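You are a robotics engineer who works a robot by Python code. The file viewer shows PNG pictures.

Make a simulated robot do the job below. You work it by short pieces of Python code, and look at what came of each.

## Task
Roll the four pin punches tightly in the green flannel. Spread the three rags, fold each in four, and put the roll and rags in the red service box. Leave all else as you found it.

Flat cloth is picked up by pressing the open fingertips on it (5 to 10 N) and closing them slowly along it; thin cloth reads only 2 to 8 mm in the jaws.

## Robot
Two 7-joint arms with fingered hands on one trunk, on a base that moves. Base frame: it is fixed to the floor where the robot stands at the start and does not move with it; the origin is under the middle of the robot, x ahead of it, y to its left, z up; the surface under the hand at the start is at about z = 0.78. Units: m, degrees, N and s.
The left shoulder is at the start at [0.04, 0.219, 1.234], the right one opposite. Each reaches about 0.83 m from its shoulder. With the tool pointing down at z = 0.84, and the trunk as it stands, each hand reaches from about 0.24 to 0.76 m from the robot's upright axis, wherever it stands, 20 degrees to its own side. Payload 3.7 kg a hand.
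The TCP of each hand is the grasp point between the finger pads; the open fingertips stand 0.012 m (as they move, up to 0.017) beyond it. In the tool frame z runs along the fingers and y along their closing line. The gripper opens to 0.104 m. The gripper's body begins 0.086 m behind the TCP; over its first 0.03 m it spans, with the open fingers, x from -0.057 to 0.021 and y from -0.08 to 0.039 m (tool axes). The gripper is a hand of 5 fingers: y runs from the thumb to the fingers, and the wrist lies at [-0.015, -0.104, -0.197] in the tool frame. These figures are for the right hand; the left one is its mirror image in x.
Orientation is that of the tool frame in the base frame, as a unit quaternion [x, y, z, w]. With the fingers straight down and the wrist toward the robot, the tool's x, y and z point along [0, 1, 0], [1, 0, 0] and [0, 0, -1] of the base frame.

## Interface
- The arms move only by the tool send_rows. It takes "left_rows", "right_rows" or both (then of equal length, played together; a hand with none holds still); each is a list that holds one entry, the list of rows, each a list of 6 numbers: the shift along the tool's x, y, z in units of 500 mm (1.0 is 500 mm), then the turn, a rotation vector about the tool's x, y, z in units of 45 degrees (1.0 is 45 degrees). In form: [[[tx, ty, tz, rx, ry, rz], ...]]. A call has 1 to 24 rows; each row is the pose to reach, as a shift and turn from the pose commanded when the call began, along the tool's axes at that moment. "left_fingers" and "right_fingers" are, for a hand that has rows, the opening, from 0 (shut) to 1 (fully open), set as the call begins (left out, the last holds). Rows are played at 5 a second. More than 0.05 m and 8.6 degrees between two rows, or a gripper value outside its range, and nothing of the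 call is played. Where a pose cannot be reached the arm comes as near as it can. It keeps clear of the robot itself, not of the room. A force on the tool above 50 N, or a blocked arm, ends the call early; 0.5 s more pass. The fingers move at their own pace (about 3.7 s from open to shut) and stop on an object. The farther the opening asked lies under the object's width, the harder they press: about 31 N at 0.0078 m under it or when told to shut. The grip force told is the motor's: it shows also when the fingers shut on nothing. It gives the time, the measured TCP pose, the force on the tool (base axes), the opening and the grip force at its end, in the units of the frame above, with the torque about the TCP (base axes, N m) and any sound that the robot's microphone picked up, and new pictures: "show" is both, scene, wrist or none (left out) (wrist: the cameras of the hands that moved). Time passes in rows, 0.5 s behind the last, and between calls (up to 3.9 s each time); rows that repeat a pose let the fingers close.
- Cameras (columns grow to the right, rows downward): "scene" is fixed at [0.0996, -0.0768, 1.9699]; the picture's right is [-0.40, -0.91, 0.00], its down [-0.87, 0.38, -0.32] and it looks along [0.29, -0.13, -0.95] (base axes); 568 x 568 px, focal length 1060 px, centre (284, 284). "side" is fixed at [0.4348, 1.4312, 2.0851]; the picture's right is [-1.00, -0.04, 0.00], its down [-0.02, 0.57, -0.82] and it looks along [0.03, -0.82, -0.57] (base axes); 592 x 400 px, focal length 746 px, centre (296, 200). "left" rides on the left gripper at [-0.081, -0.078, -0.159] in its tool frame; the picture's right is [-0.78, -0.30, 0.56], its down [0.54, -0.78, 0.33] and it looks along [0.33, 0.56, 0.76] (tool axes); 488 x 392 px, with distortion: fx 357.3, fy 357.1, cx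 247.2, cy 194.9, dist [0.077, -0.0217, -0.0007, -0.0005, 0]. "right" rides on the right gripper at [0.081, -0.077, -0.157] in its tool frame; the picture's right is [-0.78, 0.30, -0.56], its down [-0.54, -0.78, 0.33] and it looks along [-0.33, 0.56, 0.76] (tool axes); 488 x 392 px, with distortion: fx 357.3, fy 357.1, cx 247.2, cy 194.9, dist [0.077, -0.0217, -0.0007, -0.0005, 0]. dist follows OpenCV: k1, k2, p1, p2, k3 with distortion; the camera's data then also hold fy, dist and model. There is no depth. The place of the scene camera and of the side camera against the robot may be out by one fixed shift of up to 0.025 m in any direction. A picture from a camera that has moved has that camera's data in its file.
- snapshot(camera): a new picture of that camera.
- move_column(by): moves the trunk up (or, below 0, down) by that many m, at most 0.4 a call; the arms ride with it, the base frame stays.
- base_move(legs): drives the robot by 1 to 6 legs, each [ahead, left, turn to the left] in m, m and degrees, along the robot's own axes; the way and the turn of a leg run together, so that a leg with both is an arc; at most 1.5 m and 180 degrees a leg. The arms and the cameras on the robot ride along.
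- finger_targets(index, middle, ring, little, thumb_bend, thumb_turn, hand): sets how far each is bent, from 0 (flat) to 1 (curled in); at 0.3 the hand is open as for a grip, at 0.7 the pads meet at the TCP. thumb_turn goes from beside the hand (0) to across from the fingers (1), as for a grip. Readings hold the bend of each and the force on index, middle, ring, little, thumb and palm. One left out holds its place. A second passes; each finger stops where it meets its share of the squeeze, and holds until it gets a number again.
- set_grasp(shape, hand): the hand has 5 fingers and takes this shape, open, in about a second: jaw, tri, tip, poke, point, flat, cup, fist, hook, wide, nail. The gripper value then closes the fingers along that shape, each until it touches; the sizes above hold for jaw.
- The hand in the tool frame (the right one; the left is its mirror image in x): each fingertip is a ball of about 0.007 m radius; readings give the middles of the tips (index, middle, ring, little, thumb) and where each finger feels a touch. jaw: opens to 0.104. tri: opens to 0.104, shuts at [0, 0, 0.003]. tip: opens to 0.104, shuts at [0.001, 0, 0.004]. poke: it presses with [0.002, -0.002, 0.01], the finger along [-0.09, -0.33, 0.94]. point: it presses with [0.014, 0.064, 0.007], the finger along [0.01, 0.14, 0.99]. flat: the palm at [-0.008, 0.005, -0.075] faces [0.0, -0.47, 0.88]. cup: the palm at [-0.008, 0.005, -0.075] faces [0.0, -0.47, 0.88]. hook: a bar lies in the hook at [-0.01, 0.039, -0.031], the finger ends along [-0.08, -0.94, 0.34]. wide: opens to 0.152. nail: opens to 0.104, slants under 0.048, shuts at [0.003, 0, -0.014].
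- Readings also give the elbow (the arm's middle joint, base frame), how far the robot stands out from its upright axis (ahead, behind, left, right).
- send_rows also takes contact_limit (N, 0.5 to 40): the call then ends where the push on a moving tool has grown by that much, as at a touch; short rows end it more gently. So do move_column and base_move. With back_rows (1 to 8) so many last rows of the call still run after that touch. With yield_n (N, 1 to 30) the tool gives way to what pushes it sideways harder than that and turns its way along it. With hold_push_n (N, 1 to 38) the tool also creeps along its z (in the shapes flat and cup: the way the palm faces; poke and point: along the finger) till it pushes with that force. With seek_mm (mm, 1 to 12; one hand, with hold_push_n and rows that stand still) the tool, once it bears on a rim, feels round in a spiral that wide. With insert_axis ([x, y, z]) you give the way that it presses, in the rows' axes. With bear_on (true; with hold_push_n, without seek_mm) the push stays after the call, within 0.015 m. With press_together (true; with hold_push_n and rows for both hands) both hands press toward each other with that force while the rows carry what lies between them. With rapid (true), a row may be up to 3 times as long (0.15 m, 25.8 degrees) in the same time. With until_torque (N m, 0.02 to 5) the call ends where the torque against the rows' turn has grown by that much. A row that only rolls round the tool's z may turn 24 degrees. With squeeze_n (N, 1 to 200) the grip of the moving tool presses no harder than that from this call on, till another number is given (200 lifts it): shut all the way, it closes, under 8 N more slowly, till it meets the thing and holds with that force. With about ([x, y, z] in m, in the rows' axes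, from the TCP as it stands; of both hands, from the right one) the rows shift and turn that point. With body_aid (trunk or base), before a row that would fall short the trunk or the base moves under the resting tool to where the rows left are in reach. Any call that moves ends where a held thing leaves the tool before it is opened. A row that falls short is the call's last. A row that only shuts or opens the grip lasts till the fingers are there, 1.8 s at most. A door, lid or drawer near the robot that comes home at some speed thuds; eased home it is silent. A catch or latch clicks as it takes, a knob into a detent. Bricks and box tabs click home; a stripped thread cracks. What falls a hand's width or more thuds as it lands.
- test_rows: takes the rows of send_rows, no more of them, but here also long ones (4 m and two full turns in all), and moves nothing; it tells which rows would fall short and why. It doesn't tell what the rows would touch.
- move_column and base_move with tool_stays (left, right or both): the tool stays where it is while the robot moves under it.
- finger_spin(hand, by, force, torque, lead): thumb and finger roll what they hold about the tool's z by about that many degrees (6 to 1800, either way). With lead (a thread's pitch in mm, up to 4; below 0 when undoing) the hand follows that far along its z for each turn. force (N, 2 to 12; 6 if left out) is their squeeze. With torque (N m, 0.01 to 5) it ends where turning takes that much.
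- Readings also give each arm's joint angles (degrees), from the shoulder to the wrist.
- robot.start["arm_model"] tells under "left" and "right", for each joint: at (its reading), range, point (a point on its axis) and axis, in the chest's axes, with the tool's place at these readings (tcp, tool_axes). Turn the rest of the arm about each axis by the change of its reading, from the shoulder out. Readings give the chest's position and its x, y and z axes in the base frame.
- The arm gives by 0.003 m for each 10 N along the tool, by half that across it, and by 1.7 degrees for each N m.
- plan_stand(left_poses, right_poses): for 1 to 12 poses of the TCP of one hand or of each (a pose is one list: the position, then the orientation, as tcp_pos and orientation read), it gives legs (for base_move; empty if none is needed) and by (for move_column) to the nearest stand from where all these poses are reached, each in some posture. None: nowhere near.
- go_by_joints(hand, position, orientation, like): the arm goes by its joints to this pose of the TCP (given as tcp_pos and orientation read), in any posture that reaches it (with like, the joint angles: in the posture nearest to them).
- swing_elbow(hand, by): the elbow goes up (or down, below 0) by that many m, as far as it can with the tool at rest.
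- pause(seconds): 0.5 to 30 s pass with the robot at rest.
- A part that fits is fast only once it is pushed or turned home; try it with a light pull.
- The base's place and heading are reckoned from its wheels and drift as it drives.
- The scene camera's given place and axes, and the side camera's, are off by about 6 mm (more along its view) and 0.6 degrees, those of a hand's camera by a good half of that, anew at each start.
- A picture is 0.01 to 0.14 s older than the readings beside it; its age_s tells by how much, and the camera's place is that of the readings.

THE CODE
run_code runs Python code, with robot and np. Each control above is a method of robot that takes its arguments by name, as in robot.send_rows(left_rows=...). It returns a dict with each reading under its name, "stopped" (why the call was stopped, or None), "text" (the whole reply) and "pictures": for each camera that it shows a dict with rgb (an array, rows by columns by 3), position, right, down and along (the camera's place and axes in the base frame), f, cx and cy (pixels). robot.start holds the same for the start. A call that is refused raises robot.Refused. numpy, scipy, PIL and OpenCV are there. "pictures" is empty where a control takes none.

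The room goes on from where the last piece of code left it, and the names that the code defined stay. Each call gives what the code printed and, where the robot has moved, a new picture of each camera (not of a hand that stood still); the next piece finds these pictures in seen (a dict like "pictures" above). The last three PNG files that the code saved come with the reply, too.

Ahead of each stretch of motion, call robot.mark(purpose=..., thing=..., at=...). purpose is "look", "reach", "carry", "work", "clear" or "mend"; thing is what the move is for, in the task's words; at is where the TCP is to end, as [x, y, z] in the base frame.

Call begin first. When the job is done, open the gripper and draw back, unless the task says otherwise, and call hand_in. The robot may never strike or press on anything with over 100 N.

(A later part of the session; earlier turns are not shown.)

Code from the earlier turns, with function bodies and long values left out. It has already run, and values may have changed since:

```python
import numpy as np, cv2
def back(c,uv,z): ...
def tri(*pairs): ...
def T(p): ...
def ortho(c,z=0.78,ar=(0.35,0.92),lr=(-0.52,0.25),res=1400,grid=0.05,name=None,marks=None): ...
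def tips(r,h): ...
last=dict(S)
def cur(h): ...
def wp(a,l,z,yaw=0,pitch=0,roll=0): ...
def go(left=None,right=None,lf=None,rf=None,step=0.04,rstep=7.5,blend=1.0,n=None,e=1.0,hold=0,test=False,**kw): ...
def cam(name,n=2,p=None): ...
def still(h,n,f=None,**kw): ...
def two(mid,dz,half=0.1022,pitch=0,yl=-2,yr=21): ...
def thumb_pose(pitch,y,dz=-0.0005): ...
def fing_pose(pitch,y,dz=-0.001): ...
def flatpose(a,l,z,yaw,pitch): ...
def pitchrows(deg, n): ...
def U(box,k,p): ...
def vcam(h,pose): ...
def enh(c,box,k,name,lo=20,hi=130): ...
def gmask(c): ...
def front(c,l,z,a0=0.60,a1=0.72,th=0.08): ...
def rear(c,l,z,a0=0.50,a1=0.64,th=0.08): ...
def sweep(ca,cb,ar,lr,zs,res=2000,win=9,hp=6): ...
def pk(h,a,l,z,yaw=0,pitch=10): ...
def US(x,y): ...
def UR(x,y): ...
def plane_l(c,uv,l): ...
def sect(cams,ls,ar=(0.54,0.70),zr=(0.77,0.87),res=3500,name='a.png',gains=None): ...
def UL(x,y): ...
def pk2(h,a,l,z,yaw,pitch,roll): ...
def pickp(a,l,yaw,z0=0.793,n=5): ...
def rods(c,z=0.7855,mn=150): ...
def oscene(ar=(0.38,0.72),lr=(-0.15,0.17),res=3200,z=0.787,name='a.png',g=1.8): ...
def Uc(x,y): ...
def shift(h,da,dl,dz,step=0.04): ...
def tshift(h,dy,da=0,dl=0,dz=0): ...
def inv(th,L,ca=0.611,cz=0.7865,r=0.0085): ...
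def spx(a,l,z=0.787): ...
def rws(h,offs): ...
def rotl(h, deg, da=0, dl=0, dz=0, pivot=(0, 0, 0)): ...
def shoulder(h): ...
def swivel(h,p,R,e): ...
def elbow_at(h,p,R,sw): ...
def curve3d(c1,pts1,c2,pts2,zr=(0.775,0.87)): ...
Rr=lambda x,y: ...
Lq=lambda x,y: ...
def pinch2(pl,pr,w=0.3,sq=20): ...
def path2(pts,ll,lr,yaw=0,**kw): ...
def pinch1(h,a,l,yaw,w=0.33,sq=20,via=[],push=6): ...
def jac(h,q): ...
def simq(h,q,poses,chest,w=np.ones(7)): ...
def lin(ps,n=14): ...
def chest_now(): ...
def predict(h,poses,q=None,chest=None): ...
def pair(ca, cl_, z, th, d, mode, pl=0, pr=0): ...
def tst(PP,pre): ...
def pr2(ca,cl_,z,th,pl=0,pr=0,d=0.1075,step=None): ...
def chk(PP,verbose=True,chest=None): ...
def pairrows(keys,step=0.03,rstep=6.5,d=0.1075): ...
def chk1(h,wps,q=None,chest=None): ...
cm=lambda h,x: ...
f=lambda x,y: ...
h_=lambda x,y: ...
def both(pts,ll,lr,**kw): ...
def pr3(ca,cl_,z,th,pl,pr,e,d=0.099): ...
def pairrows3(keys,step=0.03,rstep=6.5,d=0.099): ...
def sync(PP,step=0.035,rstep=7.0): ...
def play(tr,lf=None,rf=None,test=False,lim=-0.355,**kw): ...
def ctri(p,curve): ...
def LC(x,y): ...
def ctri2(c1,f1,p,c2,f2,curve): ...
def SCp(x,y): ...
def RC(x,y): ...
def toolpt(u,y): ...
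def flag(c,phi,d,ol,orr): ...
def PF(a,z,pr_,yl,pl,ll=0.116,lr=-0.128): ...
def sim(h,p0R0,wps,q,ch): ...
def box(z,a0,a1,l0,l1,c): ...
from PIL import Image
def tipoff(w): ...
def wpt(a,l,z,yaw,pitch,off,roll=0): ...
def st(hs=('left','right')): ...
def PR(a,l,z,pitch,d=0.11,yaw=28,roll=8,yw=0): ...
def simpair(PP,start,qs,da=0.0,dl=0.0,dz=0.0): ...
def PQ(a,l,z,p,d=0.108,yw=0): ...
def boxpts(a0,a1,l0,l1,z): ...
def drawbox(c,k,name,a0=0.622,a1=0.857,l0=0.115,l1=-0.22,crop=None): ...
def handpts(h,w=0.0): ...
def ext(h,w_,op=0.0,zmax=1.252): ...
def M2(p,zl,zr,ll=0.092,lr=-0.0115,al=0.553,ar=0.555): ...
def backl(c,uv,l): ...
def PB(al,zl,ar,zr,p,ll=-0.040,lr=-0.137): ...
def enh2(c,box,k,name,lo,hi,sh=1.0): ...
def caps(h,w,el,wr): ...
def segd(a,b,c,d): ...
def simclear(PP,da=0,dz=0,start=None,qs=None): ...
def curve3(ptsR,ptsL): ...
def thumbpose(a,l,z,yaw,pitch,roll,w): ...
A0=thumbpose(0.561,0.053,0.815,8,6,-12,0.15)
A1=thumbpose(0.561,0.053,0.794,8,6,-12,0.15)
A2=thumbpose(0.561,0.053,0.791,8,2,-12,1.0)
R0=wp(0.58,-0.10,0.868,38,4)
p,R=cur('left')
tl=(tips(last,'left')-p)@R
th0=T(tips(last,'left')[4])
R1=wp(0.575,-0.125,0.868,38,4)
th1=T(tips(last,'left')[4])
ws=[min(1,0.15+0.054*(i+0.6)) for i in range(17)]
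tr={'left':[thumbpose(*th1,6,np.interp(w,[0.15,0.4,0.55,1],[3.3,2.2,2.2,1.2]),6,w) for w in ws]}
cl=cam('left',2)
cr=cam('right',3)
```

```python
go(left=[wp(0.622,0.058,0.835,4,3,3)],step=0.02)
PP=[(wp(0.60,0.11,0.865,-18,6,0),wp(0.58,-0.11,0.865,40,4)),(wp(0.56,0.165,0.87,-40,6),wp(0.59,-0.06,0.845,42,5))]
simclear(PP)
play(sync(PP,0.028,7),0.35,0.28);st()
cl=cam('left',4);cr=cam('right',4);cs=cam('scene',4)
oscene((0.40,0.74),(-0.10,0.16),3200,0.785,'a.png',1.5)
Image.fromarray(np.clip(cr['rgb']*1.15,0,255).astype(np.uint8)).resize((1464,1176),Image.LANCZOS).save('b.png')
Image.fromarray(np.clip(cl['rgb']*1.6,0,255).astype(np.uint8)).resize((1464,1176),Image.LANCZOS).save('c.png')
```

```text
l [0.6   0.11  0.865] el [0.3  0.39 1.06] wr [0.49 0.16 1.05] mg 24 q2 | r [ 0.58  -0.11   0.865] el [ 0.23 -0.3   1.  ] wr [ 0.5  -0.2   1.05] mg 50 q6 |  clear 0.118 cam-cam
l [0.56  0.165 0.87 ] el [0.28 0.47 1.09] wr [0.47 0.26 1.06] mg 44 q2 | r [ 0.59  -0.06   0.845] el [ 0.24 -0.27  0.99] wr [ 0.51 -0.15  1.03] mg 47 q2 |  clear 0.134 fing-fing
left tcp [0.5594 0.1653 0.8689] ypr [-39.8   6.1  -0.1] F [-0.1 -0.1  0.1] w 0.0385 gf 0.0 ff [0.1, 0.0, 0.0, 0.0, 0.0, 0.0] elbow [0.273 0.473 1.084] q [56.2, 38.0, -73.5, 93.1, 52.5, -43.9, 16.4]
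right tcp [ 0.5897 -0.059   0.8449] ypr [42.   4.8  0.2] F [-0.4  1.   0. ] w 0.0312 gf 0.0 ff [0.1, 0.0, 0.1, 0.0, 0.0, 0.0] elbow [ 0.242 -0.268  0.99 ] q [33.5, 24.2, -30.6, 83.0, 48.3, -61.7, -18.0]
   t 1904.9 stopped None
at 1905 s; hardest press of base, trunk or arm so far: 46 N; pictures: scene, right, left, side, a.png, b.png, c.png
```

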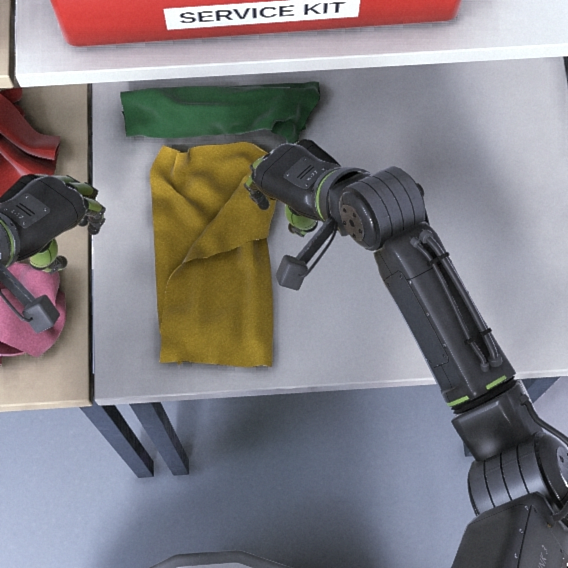

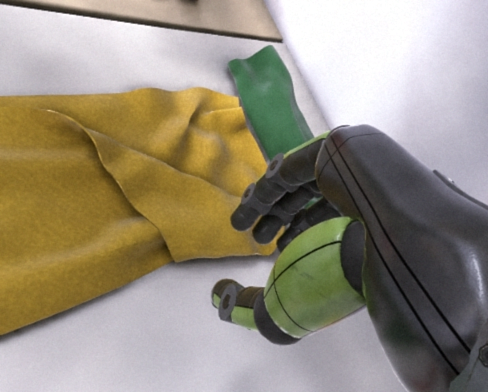

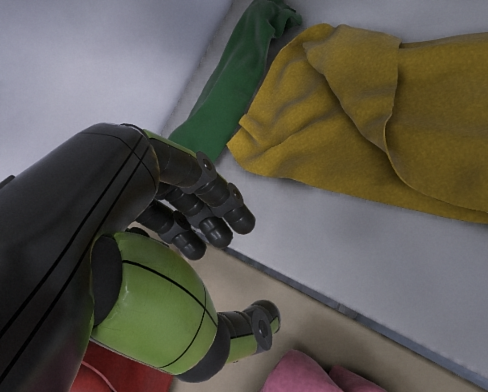

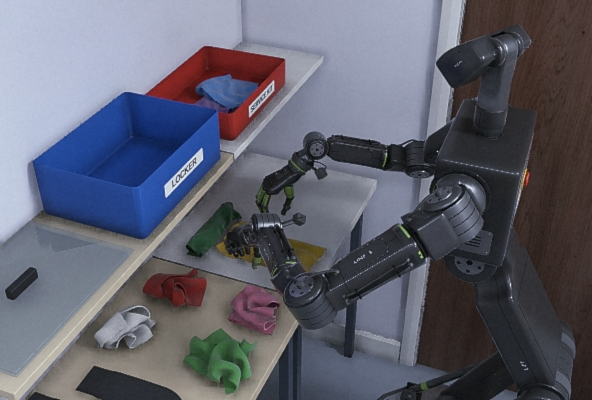

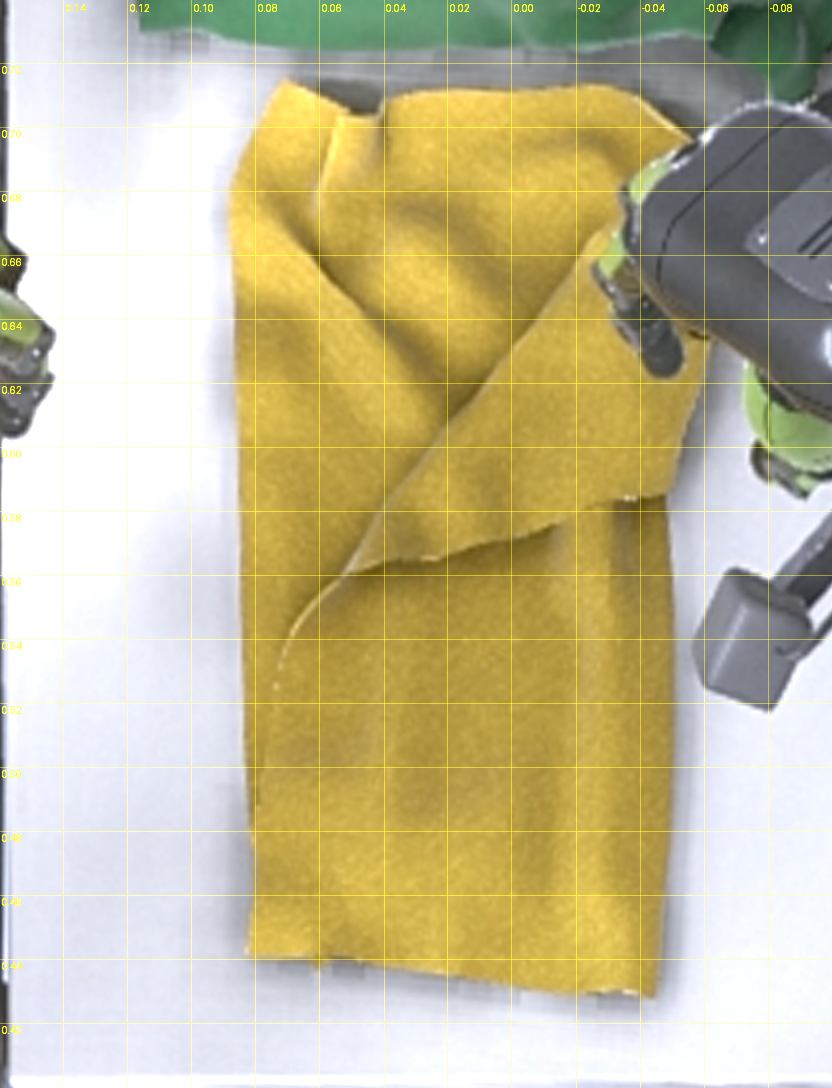

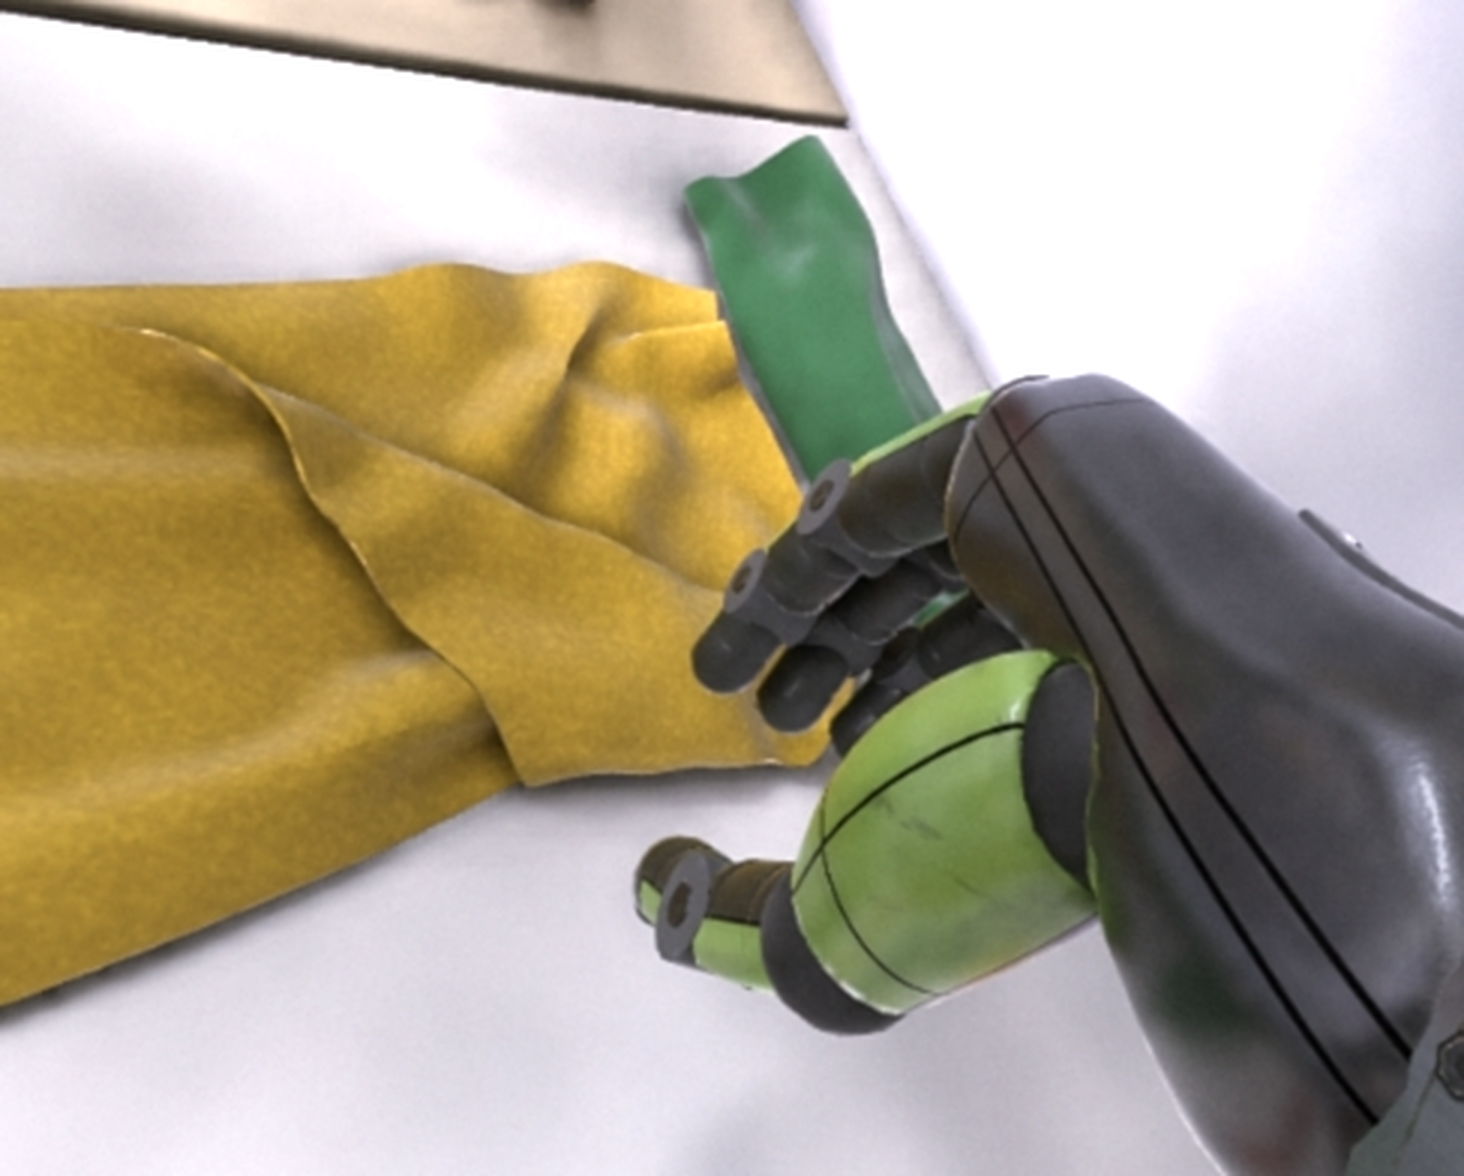

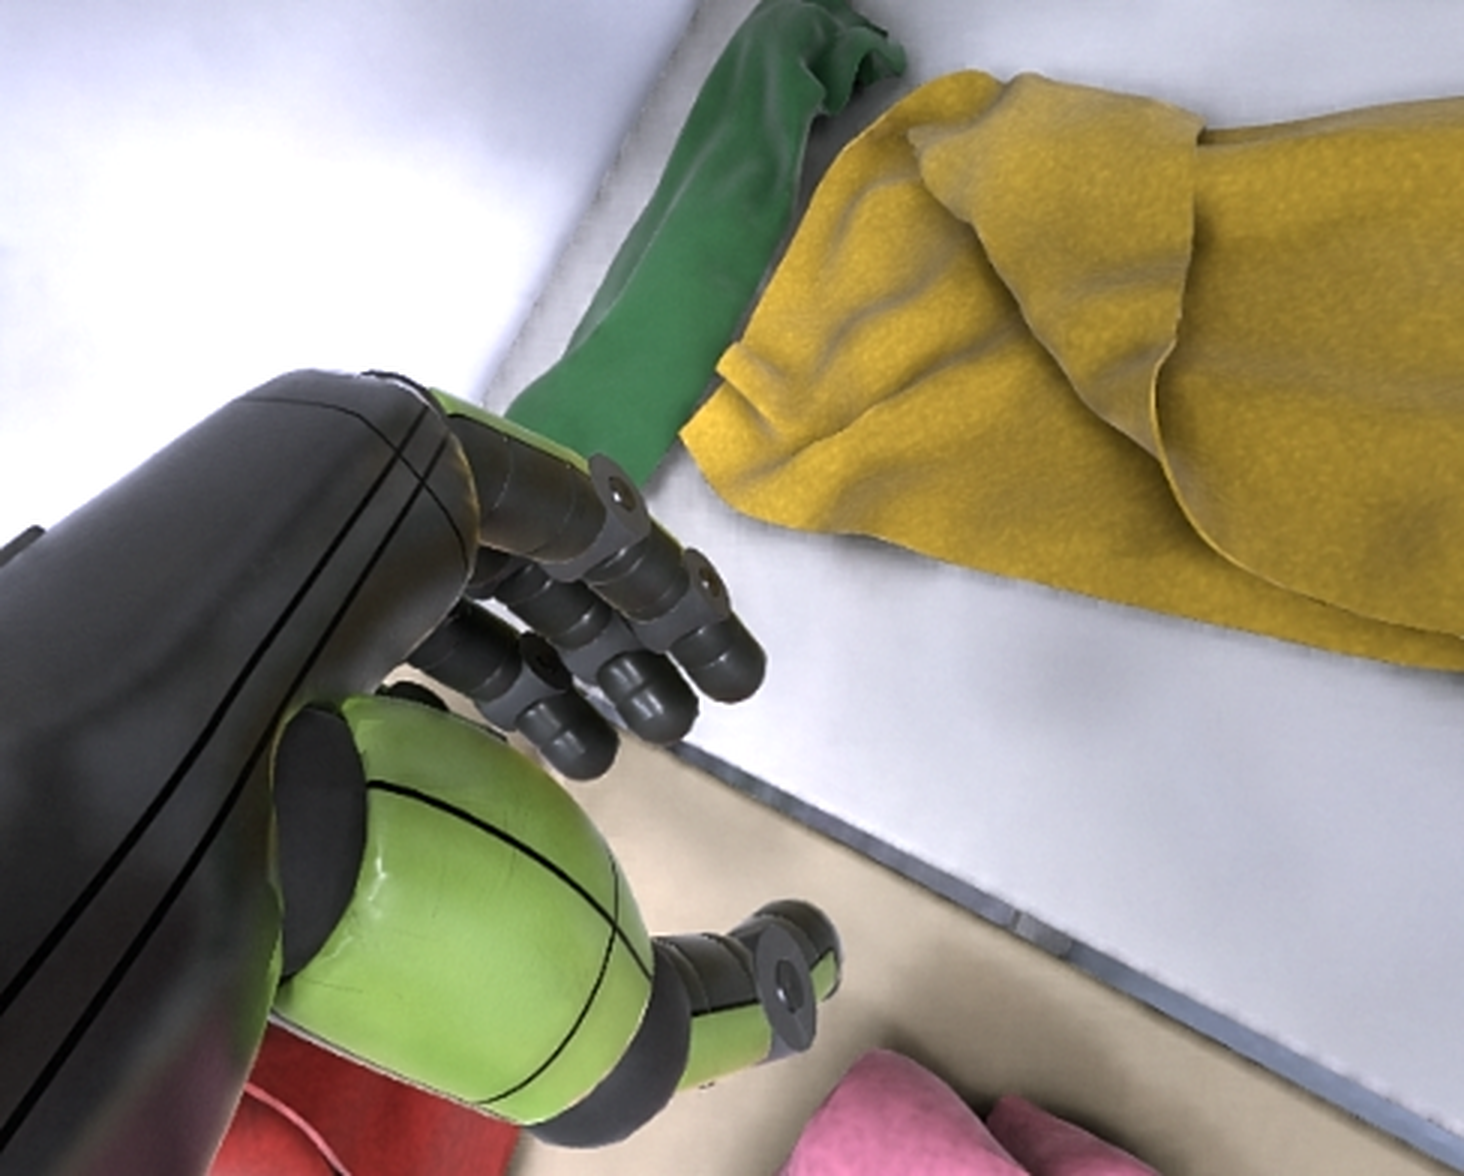

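```python
p,e=tri((cr,(527/3,785/3)),(cl,(1204/3,125/3)));print('inner corner',T(p).round(4),np.round(e,4))
print('end edge');curve3([(570,778),(620,772),(700,767),(775,762)],[(1204,125),(1170,106),(1110,92),(1060,82),(1025,72)])
print('side edge');curve3([(500,730),(475,685),(420,640),(360,560)],[(1204,125),(1196,160),(1193,240),(1183,300),(1175,345),(1158,370)])
p,e=tri((cr,(717/3,292/3)),(cl,(680/3,435/3)));print('outer corner',T(p).round(4),np.round(e,4))
chk1('right',[wp(0.59,-0.045,0.797,42,8),wp(0.62,-0.01,0.87,40,8),wp(0.665,0.04,0.86,35,8),wp(0.70,0.07,0.805,30,6)])
```

```text
inner corner [ 0.5852 -0.0453  0.7865] [0.0005 0.0005]
end edge
   (570, 778) [ 0.5929 -0.0478  0.7902] 0.0
   (620, 772) [ 0.6043 -0.0509  0.7923] 0.0
   (700, 767) [ 0.6252 -0.0573  0.793 ] 0.0
   (775, 762) [ 0.6462 -0.0638  0.7945] 0.0001
side edge
   (500, 730) [ 0.5797 -0.0329  0.7938] 0.0
   (475, 685) [ 0.5739 -0.0236  0.8019] 0.0
   (420, 640) [ 0.5719 -0.0086  0.7915] 0.0
   (360, 560) [0.5655 0.0111 0.7933] 0.0
outer corner [0.7078 0.0741 0.7961] [0.0022 0.0022]
right [ 0.59  -0.045  0.797] [ 30.  21. -31.  77.  49. -52. -24.] elbow [ 0.23  -0.251  0.975] min l -0.265 wrist [ 0.503 -0.144  0.978] mg 44.0
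right [ 0.62 -0.01  0.87] [ 38.  17. -32.  78.  43. -60. -14.] elbow [ 0.269 -0.229  0.996] min l -0.251 wrist [ 0.529 -0.106  1.051] mg 40.0
right [0.665 0.04  0.86 ] [ 45.   7. -34.  62.  35. -54. -10.] elbow [ 0.301 -0.171  1.015] min l -0.229 wrist [ 0.566 -0.047  1.041] mg 30.0
right [0.7   0.07  0.805] [ 55.  -5. -34.  28.  34. -38. -14.] elbow [ 0.331 -0.102  1.059] min l -0.171 wrist [ 0.6   -0.005  0.99 ] mg 18.0
at 1905 s; hardest press of base, trunk or arm so far: 46 N; pictures: none, as the robot has not moved
```

```python
ix=np.array([0.006,0.007+0.052*0.28,0.005])
go(right=[wpt(0.623,-0.053,0.812,48,-9,ix,-2),wpt(0.623,-0.052,0.789,48,-9,ix,-2)+(0.008,)],step=0.018)
still('right',4,None,hold_push_n=3);st('right')
z=T(tips(last,'right')[0])[2];print(T(tips(last,'right').T).T.round(4))
go(right=[wpt(0.617,-0.078,z,48,-9,ix,-2)],step=0.007,hold_push_n=3);st('right')
go(right=[wpt(0.613,-0.077,0.812,50,-5,ix,0),wp(0.58,-0.068,0.825,55,2,0)],step=0.016);st('right')
tp=list(T(tips(last,'right').T).T);print(np.array(tp).round(4))
cl=cam('left',3);cr=cam('right',4)
ortho(cr,0.784,(0.53,0.70),(-0.12,0.06),5500,0.02,'a.png',marks=tp);
Image.fromarray(np.clip(cl['rgb']*1.6,0,255).astype(np.uint8)).resize((1464,1176),Image.LANCZOS).save('c.png')
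```

```text
right tcp [ 0.6138 -0.072   0.793 ] ypr [47.9 -8.8 -2.1] F [-0.3  1.2  0.1] w 0.0312 gf 0.0 ff [0.1, 0.0, 0.0, 0.0, 0.1, 0.1] elbow [ 0.29  -0.229  1.017] q [44.3, 17.3, -37.5, 59.5, 48.1, -65.0, -29.7]
   t 1907.8 stopped None
[[ 0.6227 -0.053   0.7865]
 [ 0.6363 -0.0638  0.7859]
 [ 0.6483 -0.0744  0.7908]
 [ 0.6623 -0.0806  0.8027]
 [ 0.5989 -0.0893  0.7939]]
right tcp [ 0.6075 -0.0972  0.7917] ypr [47.9 -9.  -2. ] F [-0.3  2.3  3.8] w 0.0302 gf 0.0 ff [4.1, 0.0, 0.1, 0.0, 0.0, 0.0] elbow [ 0.282 -0.244  1.015] q [43.0, 20.3, -36.3, 61.2, 50.0, -65.7, -31.6]
   t 1909.5 stopped None
right tcp [ 0.579  -0.0692  0.8235] ypr [54.9  1.8 -0.2] F [-0.3  1.1  0. ] w 0.0302 gf 0.1 ff [0.0, 0.1, 0.0, 0.0, 0.0, 0.0] elbow [ 0.25  -0.269  0.997] q [35.5, 24.7, -31.7, 76.2, 58.3, -64.7, -35.9]
   t 1911.1 stopped None
[[ 0.5869 -0.0474  0.8199]
 [ 0.6007 -0.0575  0.82  ]
 [ 0.6136 -0.0673  0.8244]
 [ 0.6273 -0.0739  0.8364]
 [ 0.5663 -0.088   0.8202]]
at 1911 s; hardest press of base, trunk or arm so far: 46 N; pictures: scene, right, side, a.png, c.png
```

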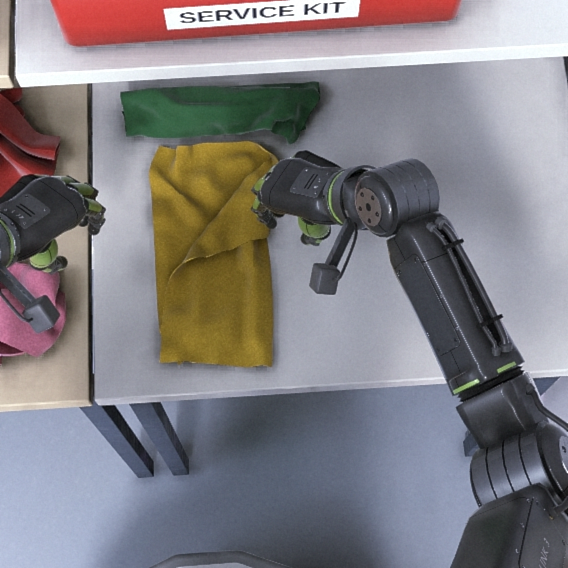

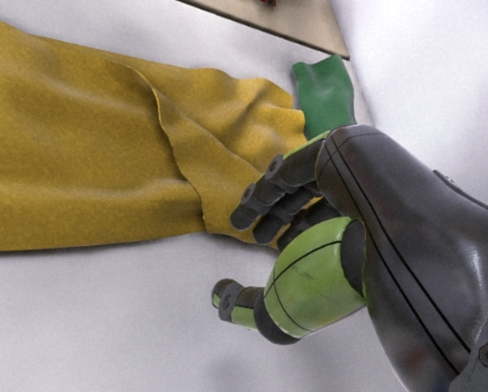

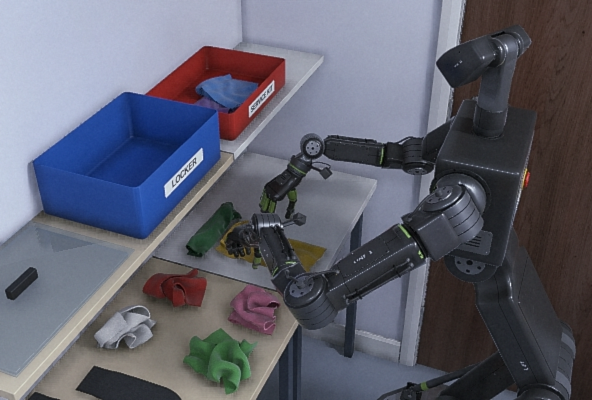

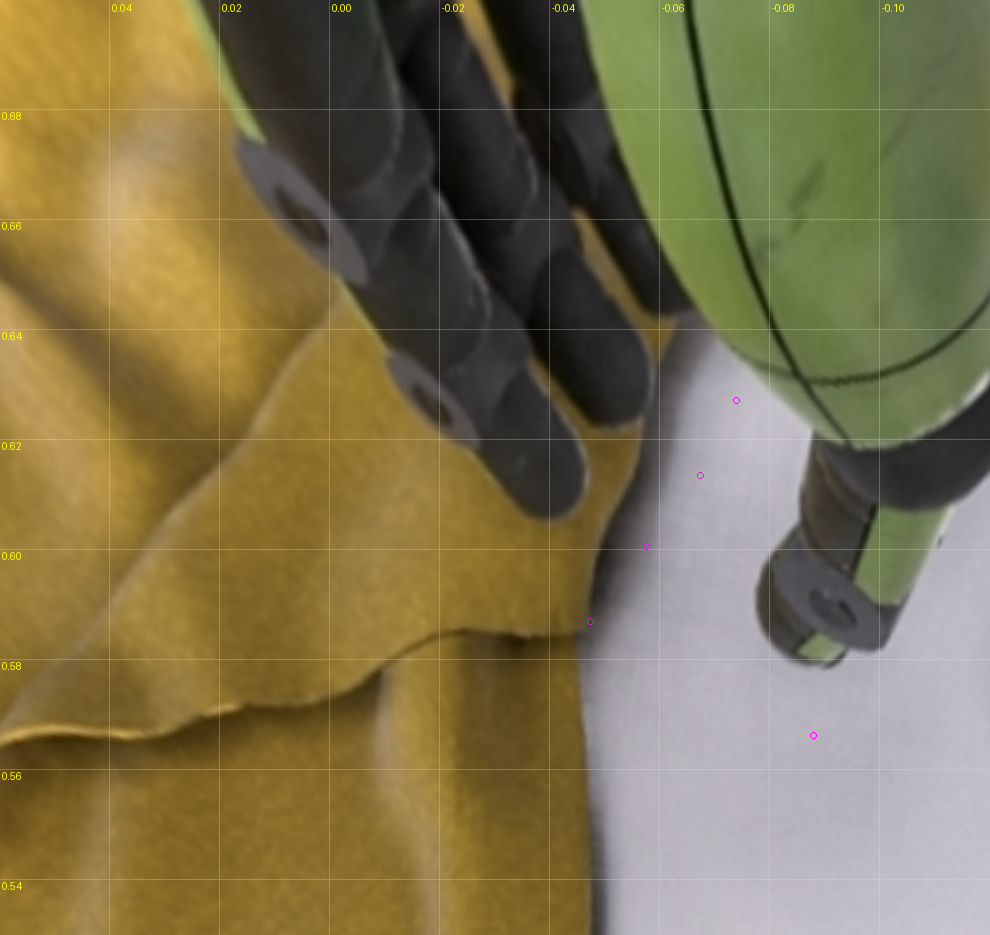

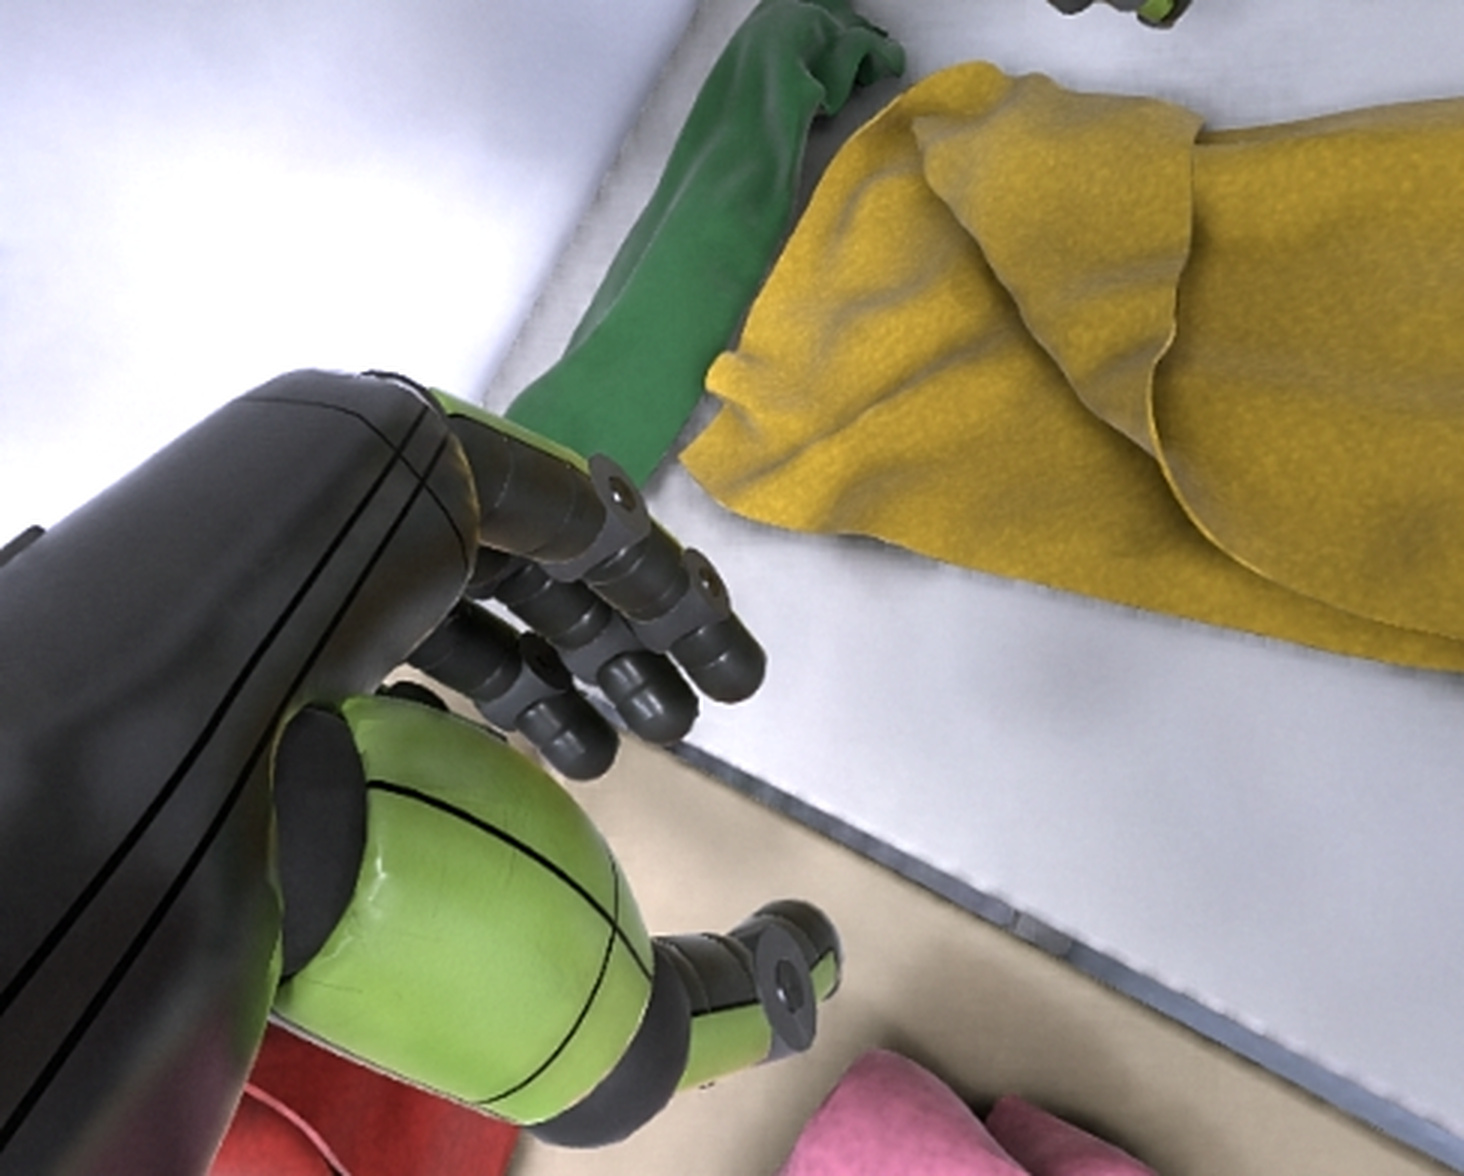

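```python
cl=cam('left',8);cr=cam('right',8)
enh2(cr,(90,45,250,250),6,'a.png',20,200,0.6)
enh2(cl,(350,20,470,230),6,'b.png',10,120,0.6)
```

```text
at 1911 s; hardest press of base, trunk or arm so far: 46 N; pictures: a.png, b.png
```

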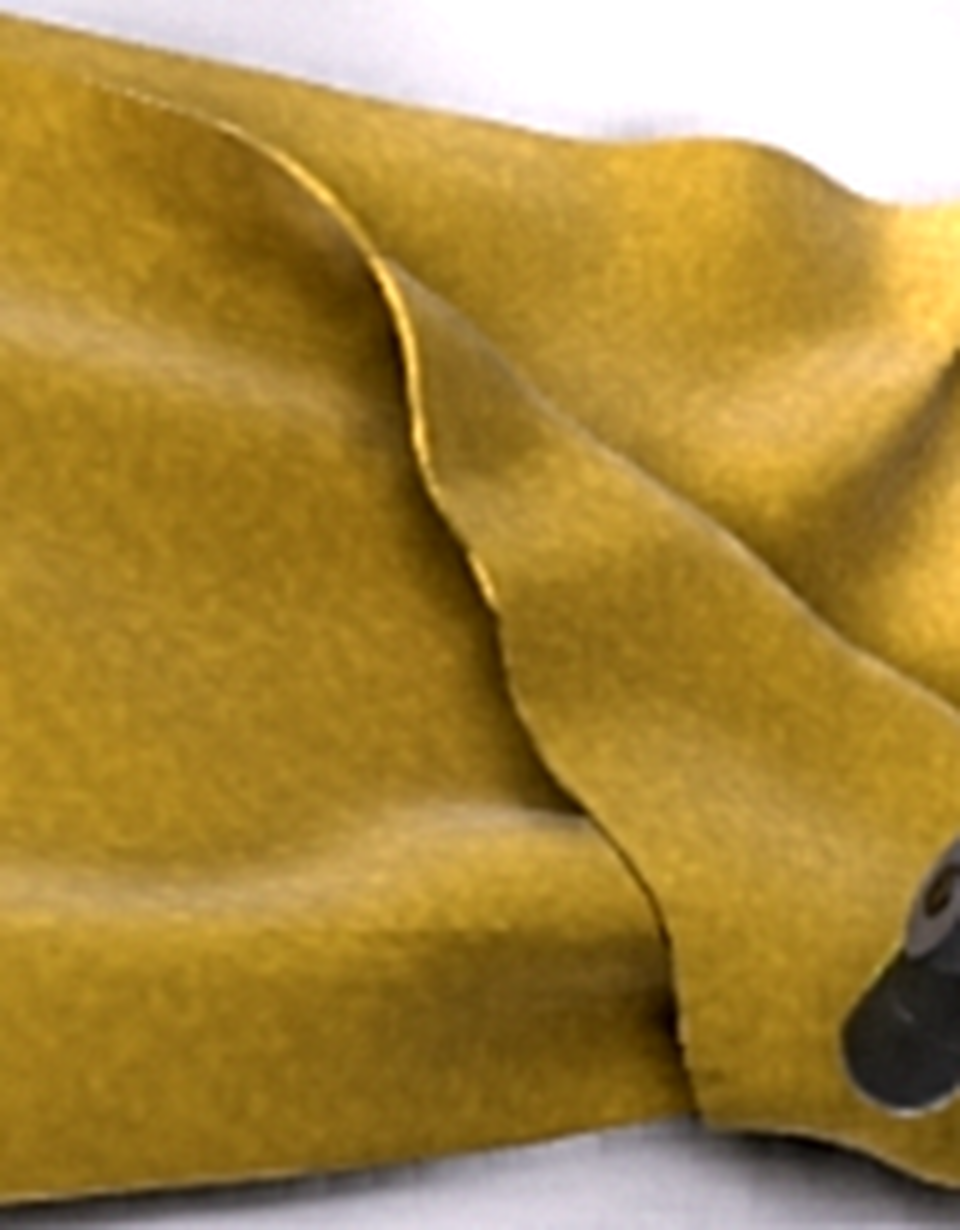

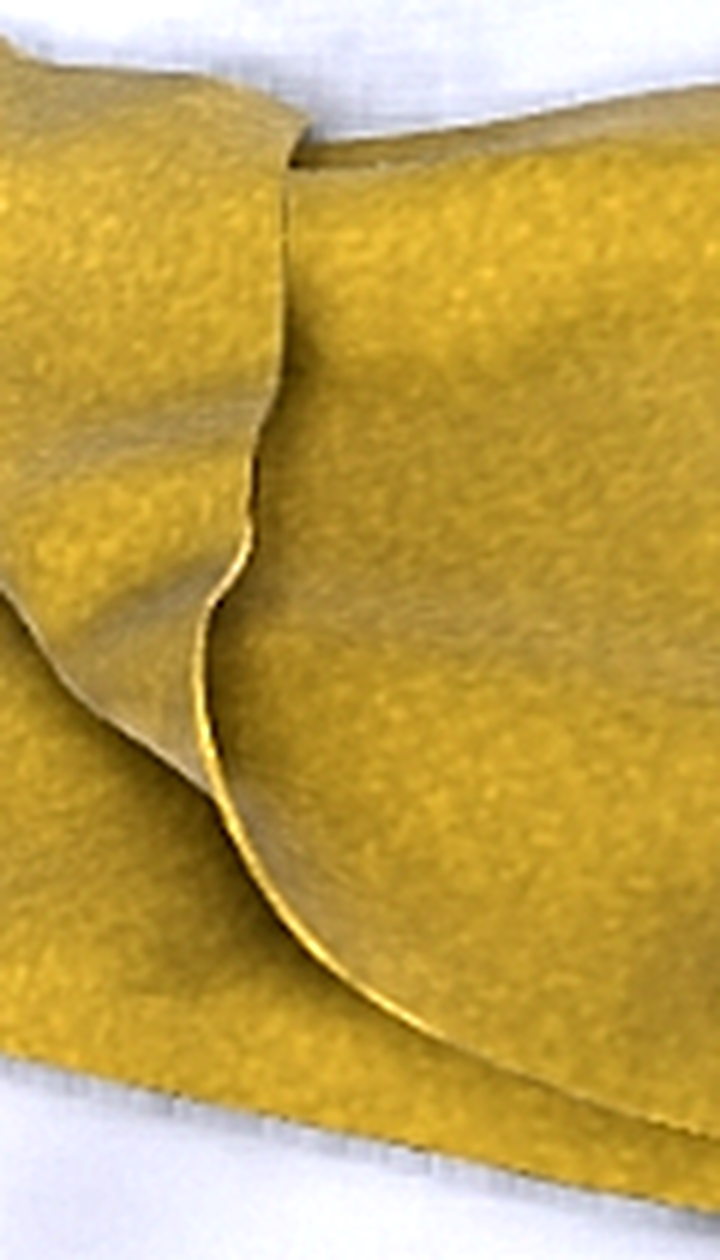

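```python
R_=lambda x,y:(90+x/6,45+y/6);L_=lambda x,y:(350+x/6,20+y/6)
for nm,a,b in (('k1',R_(432,490),L_(208,602)),('k1b',R_(432,490),L_(250,540)),('k2',R_(470,550),L_(250,530)),('k3',R_(497,612),L_(256,450)),('k4',R_(520,715),L_(280,385)),('loop',R_(380,260),L_(212,790)),('corner',R_(705,1125),L_(310,122))):
    p,e=tri((cr,a),(cl,b));print(nm,T(p).round(4),np.round(e,4))
for uv in ((380,260),(410,360),(432,490),(497,612),(520,715)):
    print(uv,[T(back(cr,R_(*uv),z)).round(3)[:2] for z in (0.79,0.80,0.81)])
for uv in ((212,790),(198,690),(208,602),(250,535),(256,450),(280,385)):
    print(uv,[T(back(cl,L_(*uv),z)).round(3)[:2] for z in (0.79,0.80,0.81)])
th_=np.array([0,-0.008-0.052*0.45,0.0045])
PP=[wpt(0.545,0.03,0.80,10,30,th_),wpt(0.578,0.026,0.79,10,30,th_),wpt(0.60,-0.022,0.815,10,30,th_)]
simclear([(cur('left'),p) for p in PP]);print(ext('right',PP[1],0.45,0.83))
```

```text
k1 [0.5659 0.0276 0.7891] [0.0013 0.0013]
k1b [0.5612 0.0229 0.7961] [0.0004 0.0004]
k2 [0.5656 0.0183 0.7916] [0.0006 0.0006]
k3 [0.5666 0.0095 0.7948] [0.0003 0.0003]
k4 [ 0.5686 -0.0014  0.7924] [0.0006 0.0006]
loop [0.5583 0.0529 0.7922] [0.0032 0.0032]
corner [ 0.5851 -0.0468  0.7862] [0.0008 0.0008]
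(380, 260) [array([0.563, 0.056]), array([0.558, 0.048]), array([0.552, 0.04 ])]
(410, 360) [array([0.564, 0.043]), array([0.559, 0.036]), array([0.554, 0.029])]
(432, 490) [array([0.564, 0.027]), array([0.559, 0.02 ]), array([0.553, 0.014])]
(497, 612) [array([0.569, 0.012]), array([0.563, 0.006]), array([0.558, 0.001])]
(520, 715) [array([ 0.569, -0.   ]), array([ 0.564, -0.005]), array([ 0.558, -0.01 ])]
(212, 790) [array([0.556, 0.053]), array([0.55 , 0.057]), array([0.545, 0.062])]
(198, 690) [array([0.563, 0.04 ]), array([0.557, 0.045]), array([0.552, 0.051])]
(208, 602) [array([0.567, 0.028]), array([0.561, 0.034]), array([0.555, 0.04 ])]
(250, 535) [array([0.566, 0.018]), array([0.56 , 0.025]), array([0.554, 0.031])]
(256, 450) [array([0.57 , 0.006]), array([0.564, 0.013]), array([0.558, 0.02 ])]
(280, 385) [array([ 0.571, -0.003]), array([0.565, 0.004]), array([0.559, 0.011])]
l [0.559 0.165 0.869] el [0.28 0.47 1.08] wr [0.47 0.26 1.05] mg 51 q4 | r [0.57  0.034 0.82 ] el [ 0.11 -0.1   0.91] wr [ 0.39 -0.01  0.94] mg 15 q2 |  clear 0.067 fing-fing
l [0.559 0.165 0.869] el [0.28 0.47 1.08] wr [0.47 0.26 1.05] mg 51 q4 | r [0.603 0.03  0.81 ] el [ 0.14 -0.1   0.92] wr [ 0.42 -0.02  0.93] mg 15 q2 |  clear 0.075 fing-palm
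l [0.559 0.165 0.869] el [0.28 0.47 1.08] wr [0.47 0.26 1.05] mg 51 q4 | r [ 0.625 -0.018  0.835] el [ 0.16 -0.15  0.92] wr [ 0.44 -0.07  0.95] mg 16 q2 |  clear 0.105 cam-cam
a 0.529..0.646 l 0.002..0.051 zmin 0.781 | all amax 0.646
at 1911 s; hardest press of base, trunk or arm so far: 46 N; pictures: none, as the robot has not moved
```

```python
TH=lambda a,l,z,y=22,p=28:wpt(a,l,z,y,p,th_)
P=[TH(0.555,-0.045,0.822,38,14),TH(0.543,0.008,0.812),TH(0.546,0.010,0.7888)+(0.008,)]
go(right=P,step=0.022,test='q')
go(right=P,rf=0.45,step=0.022);st('right');print(T(tips(last,'right').T).T.round(4))
go(right=[TH(0.578,0.012,0.7888),TH(0.587,0.008,0.799)],step=0.006,contact_limit=3);st('right');print(T(tips(last,'right').T).T.round(4))
cl=cam('left',3);cr=cam('right',3)
Image.fromarray(np.hstack([np.clip(cl['rgb']*1.6,0,255).astype(np.uint8),np.clip(cr['rgb']*1.15,0,255).astype(np.uint8)])).resize((1952,784),Image.LANCZOS).save('a.png')
```

```text
right n 10 elbow l min -0.267 max -0.174 zmin 0.916 zmax 0.992 amax 0.244 wrist l min -0.163 q end [  9.   6. -22.  91.   8. -32.   1.] margin [ 75.  29. 116.  49. 107.  53. 139.]
right tcp [0.5701 0.0188 0.8071] ypr [22.6 27.8  0. ] F [-0.2  0.9  0. ] w 0.0471 gf 0.1 ff [0.0, 0.0, 0.0, 0.1, 0.0, 0.1] elbow [ 0.141 -0.196  0.92 ] q [10.8, 10.2, -26.1, 91.4, 5.9, -31.9, 8.7]
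   t 1914.1 stopped None
[[ 0.5962  0.0355  0.8187]
 [ 0.6011  0.0195  0.817 ]
 [ 0.6061  0.0047  0.8216]
 [ 0.6082 -0.0104  0.8331]
 [ 0.5458  0.0086  0.7892]]
right tcp [0.6108 0.0178 0.8175] ypr [21.4 28.2  0.2] F [-0.3  1.1  0. ] w 0.0471 gf 0.0 ff [0.0, 0.0, 0.0, 0.0, 0.0, 0.0] elbow [ 0.175 -0.188  0.93 ] q [17.4, 8.9, -26.1, 84.4, 7.9, -31.3, 8.4]
   t 1916.4 stopped None
[[ 0.6371  0.034   0.8293]
 [ 0.6417  0.0179  0.8276]
 [ 0.6464  0.003   0.8321]
 [ 0.6481 -0.0123  0.8436]
 [ 0.5863  0.0082  0.7994]]
at 1916 s; hardest press of base, trunk or arm so far: 46 N; pictures: scene, right, side, a.png
```

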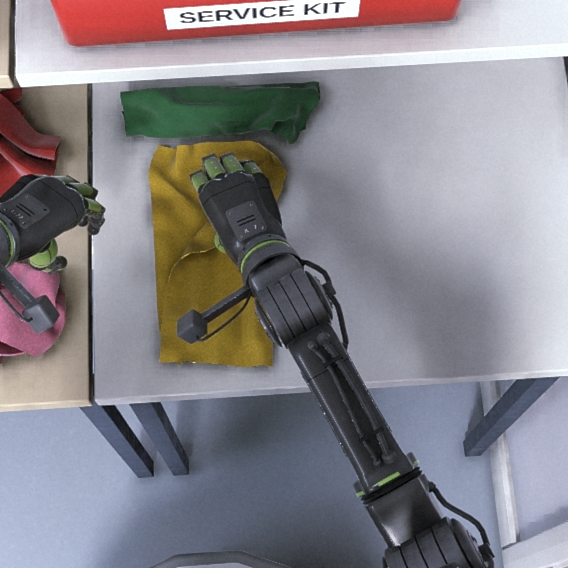

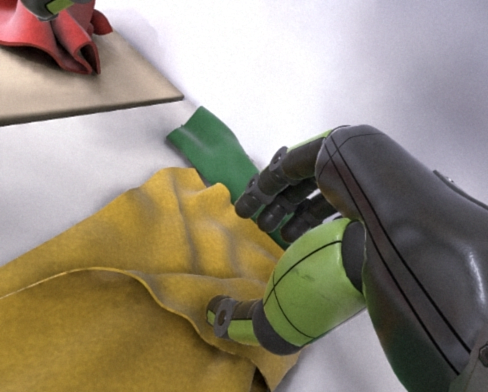

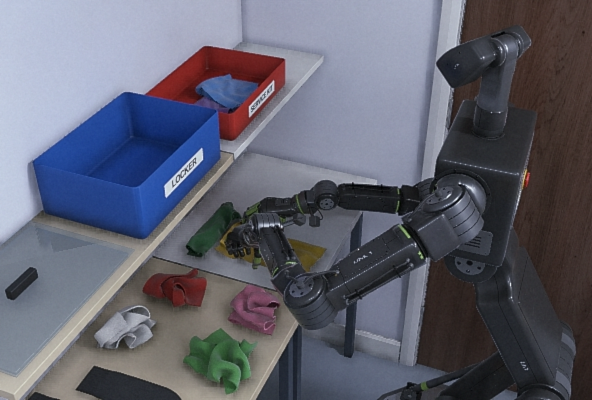

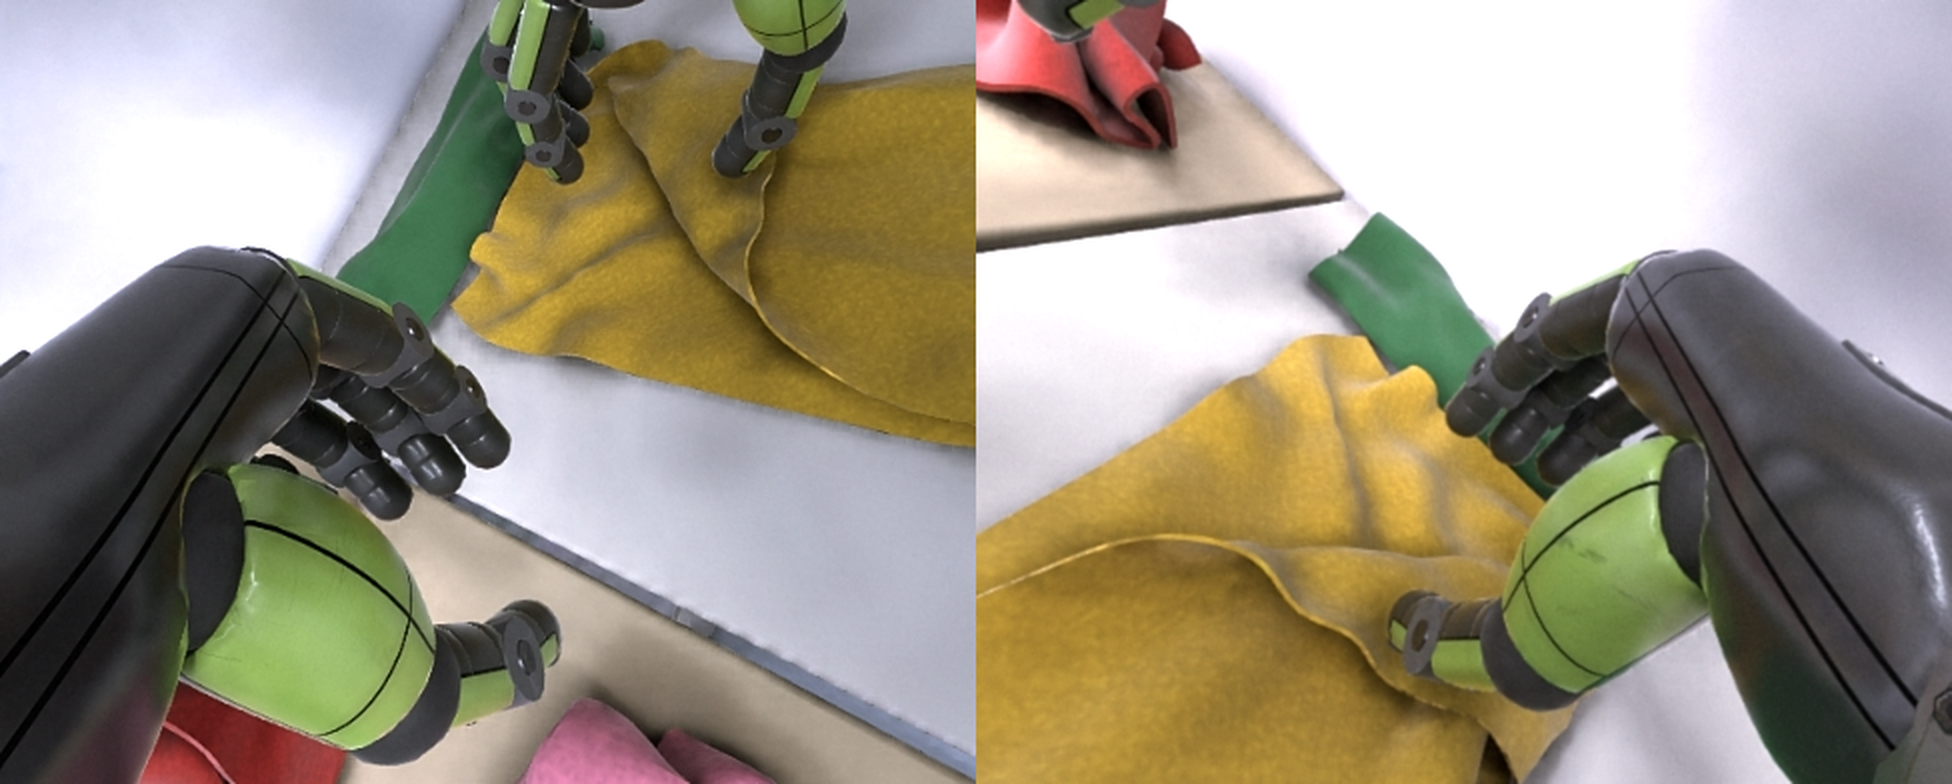

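```python
go(right=[TH(0.57,0.02,0.812),TH(0.543,0.038,0.806,15),TH(0.541,0.04,0.795,15)],step=0.014)
go(right=[TH(0.541,0.04,0.778,15)],step=0.002,contact_limit=1.5);st('right')
zc=T(tips(last,'right')[4])[2];print(T(tips(last,'right').T).T.round(4))
go(right=[TH(0.548,0.039,zc+0.0022,15),TH(0.573,0.033,zc+0.0022,15)],step=0.005,contact_limit=3);st('right');print(T(tips(last,'right')[4]).round(4))
cl=cam('left',3);cr=cam('right',3)
Image.fromarray(np.hstack([np.clip(cl['rgb']*1.6,0,255).astype(np.uint8),np.clip(cr['rgb']*1.15,0,255).astype(np.uint8)])).resize((1952,784),Image.LANCZOS).save('a.png')
```

```text
right tcp [0.5656 0.0467 0.8053] ypr [14.6 28.   0.2] F [-0.5  1.   1.9] w 0.046 gf 0.1 ff [0.0, 0.0, 0.0, 0.0, 0.0, 0.0] elbow [ 0.14  -0.171  0.918] q [10.9, 6.0, -31.5, 90.5, -17.3, -36.0, 31.3]
   t 1920.0 stopped stopped in row 8 (right hand): the force on the tool changed by as much as was asked; the commanded pose now lies on the row's line, as far along as the tool got
[[0.5937 0.0597 0.817 ]
 [0.5964 0.0432 0.8153]
 [0.5993 0.0278 0.8199]
 [0.5993 0.0125 0.8313]
 [0.5402 0.0402 0.7883]]
right tcp [0.5976 0.0403 0.8091] ypr [15.3 28.3  0. ] F [-0.   0.9  0. ] w 0.0468 gf 0.1 ff [0.0, 0.0, 0.0, 0.0, 0.0, 0.0] elbow [ 0.169 -0.173  0.926] q [16.2, 6.6, -31.6, 84.9, -13.4, -34.0, 30.2]
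   t 1922.1 stopped None
[0.571  0.0336 0.7911]
at 1922 s; hardest press of base, trunk or arm so far: 46 N; pictures: scene, right, side, a.png
```

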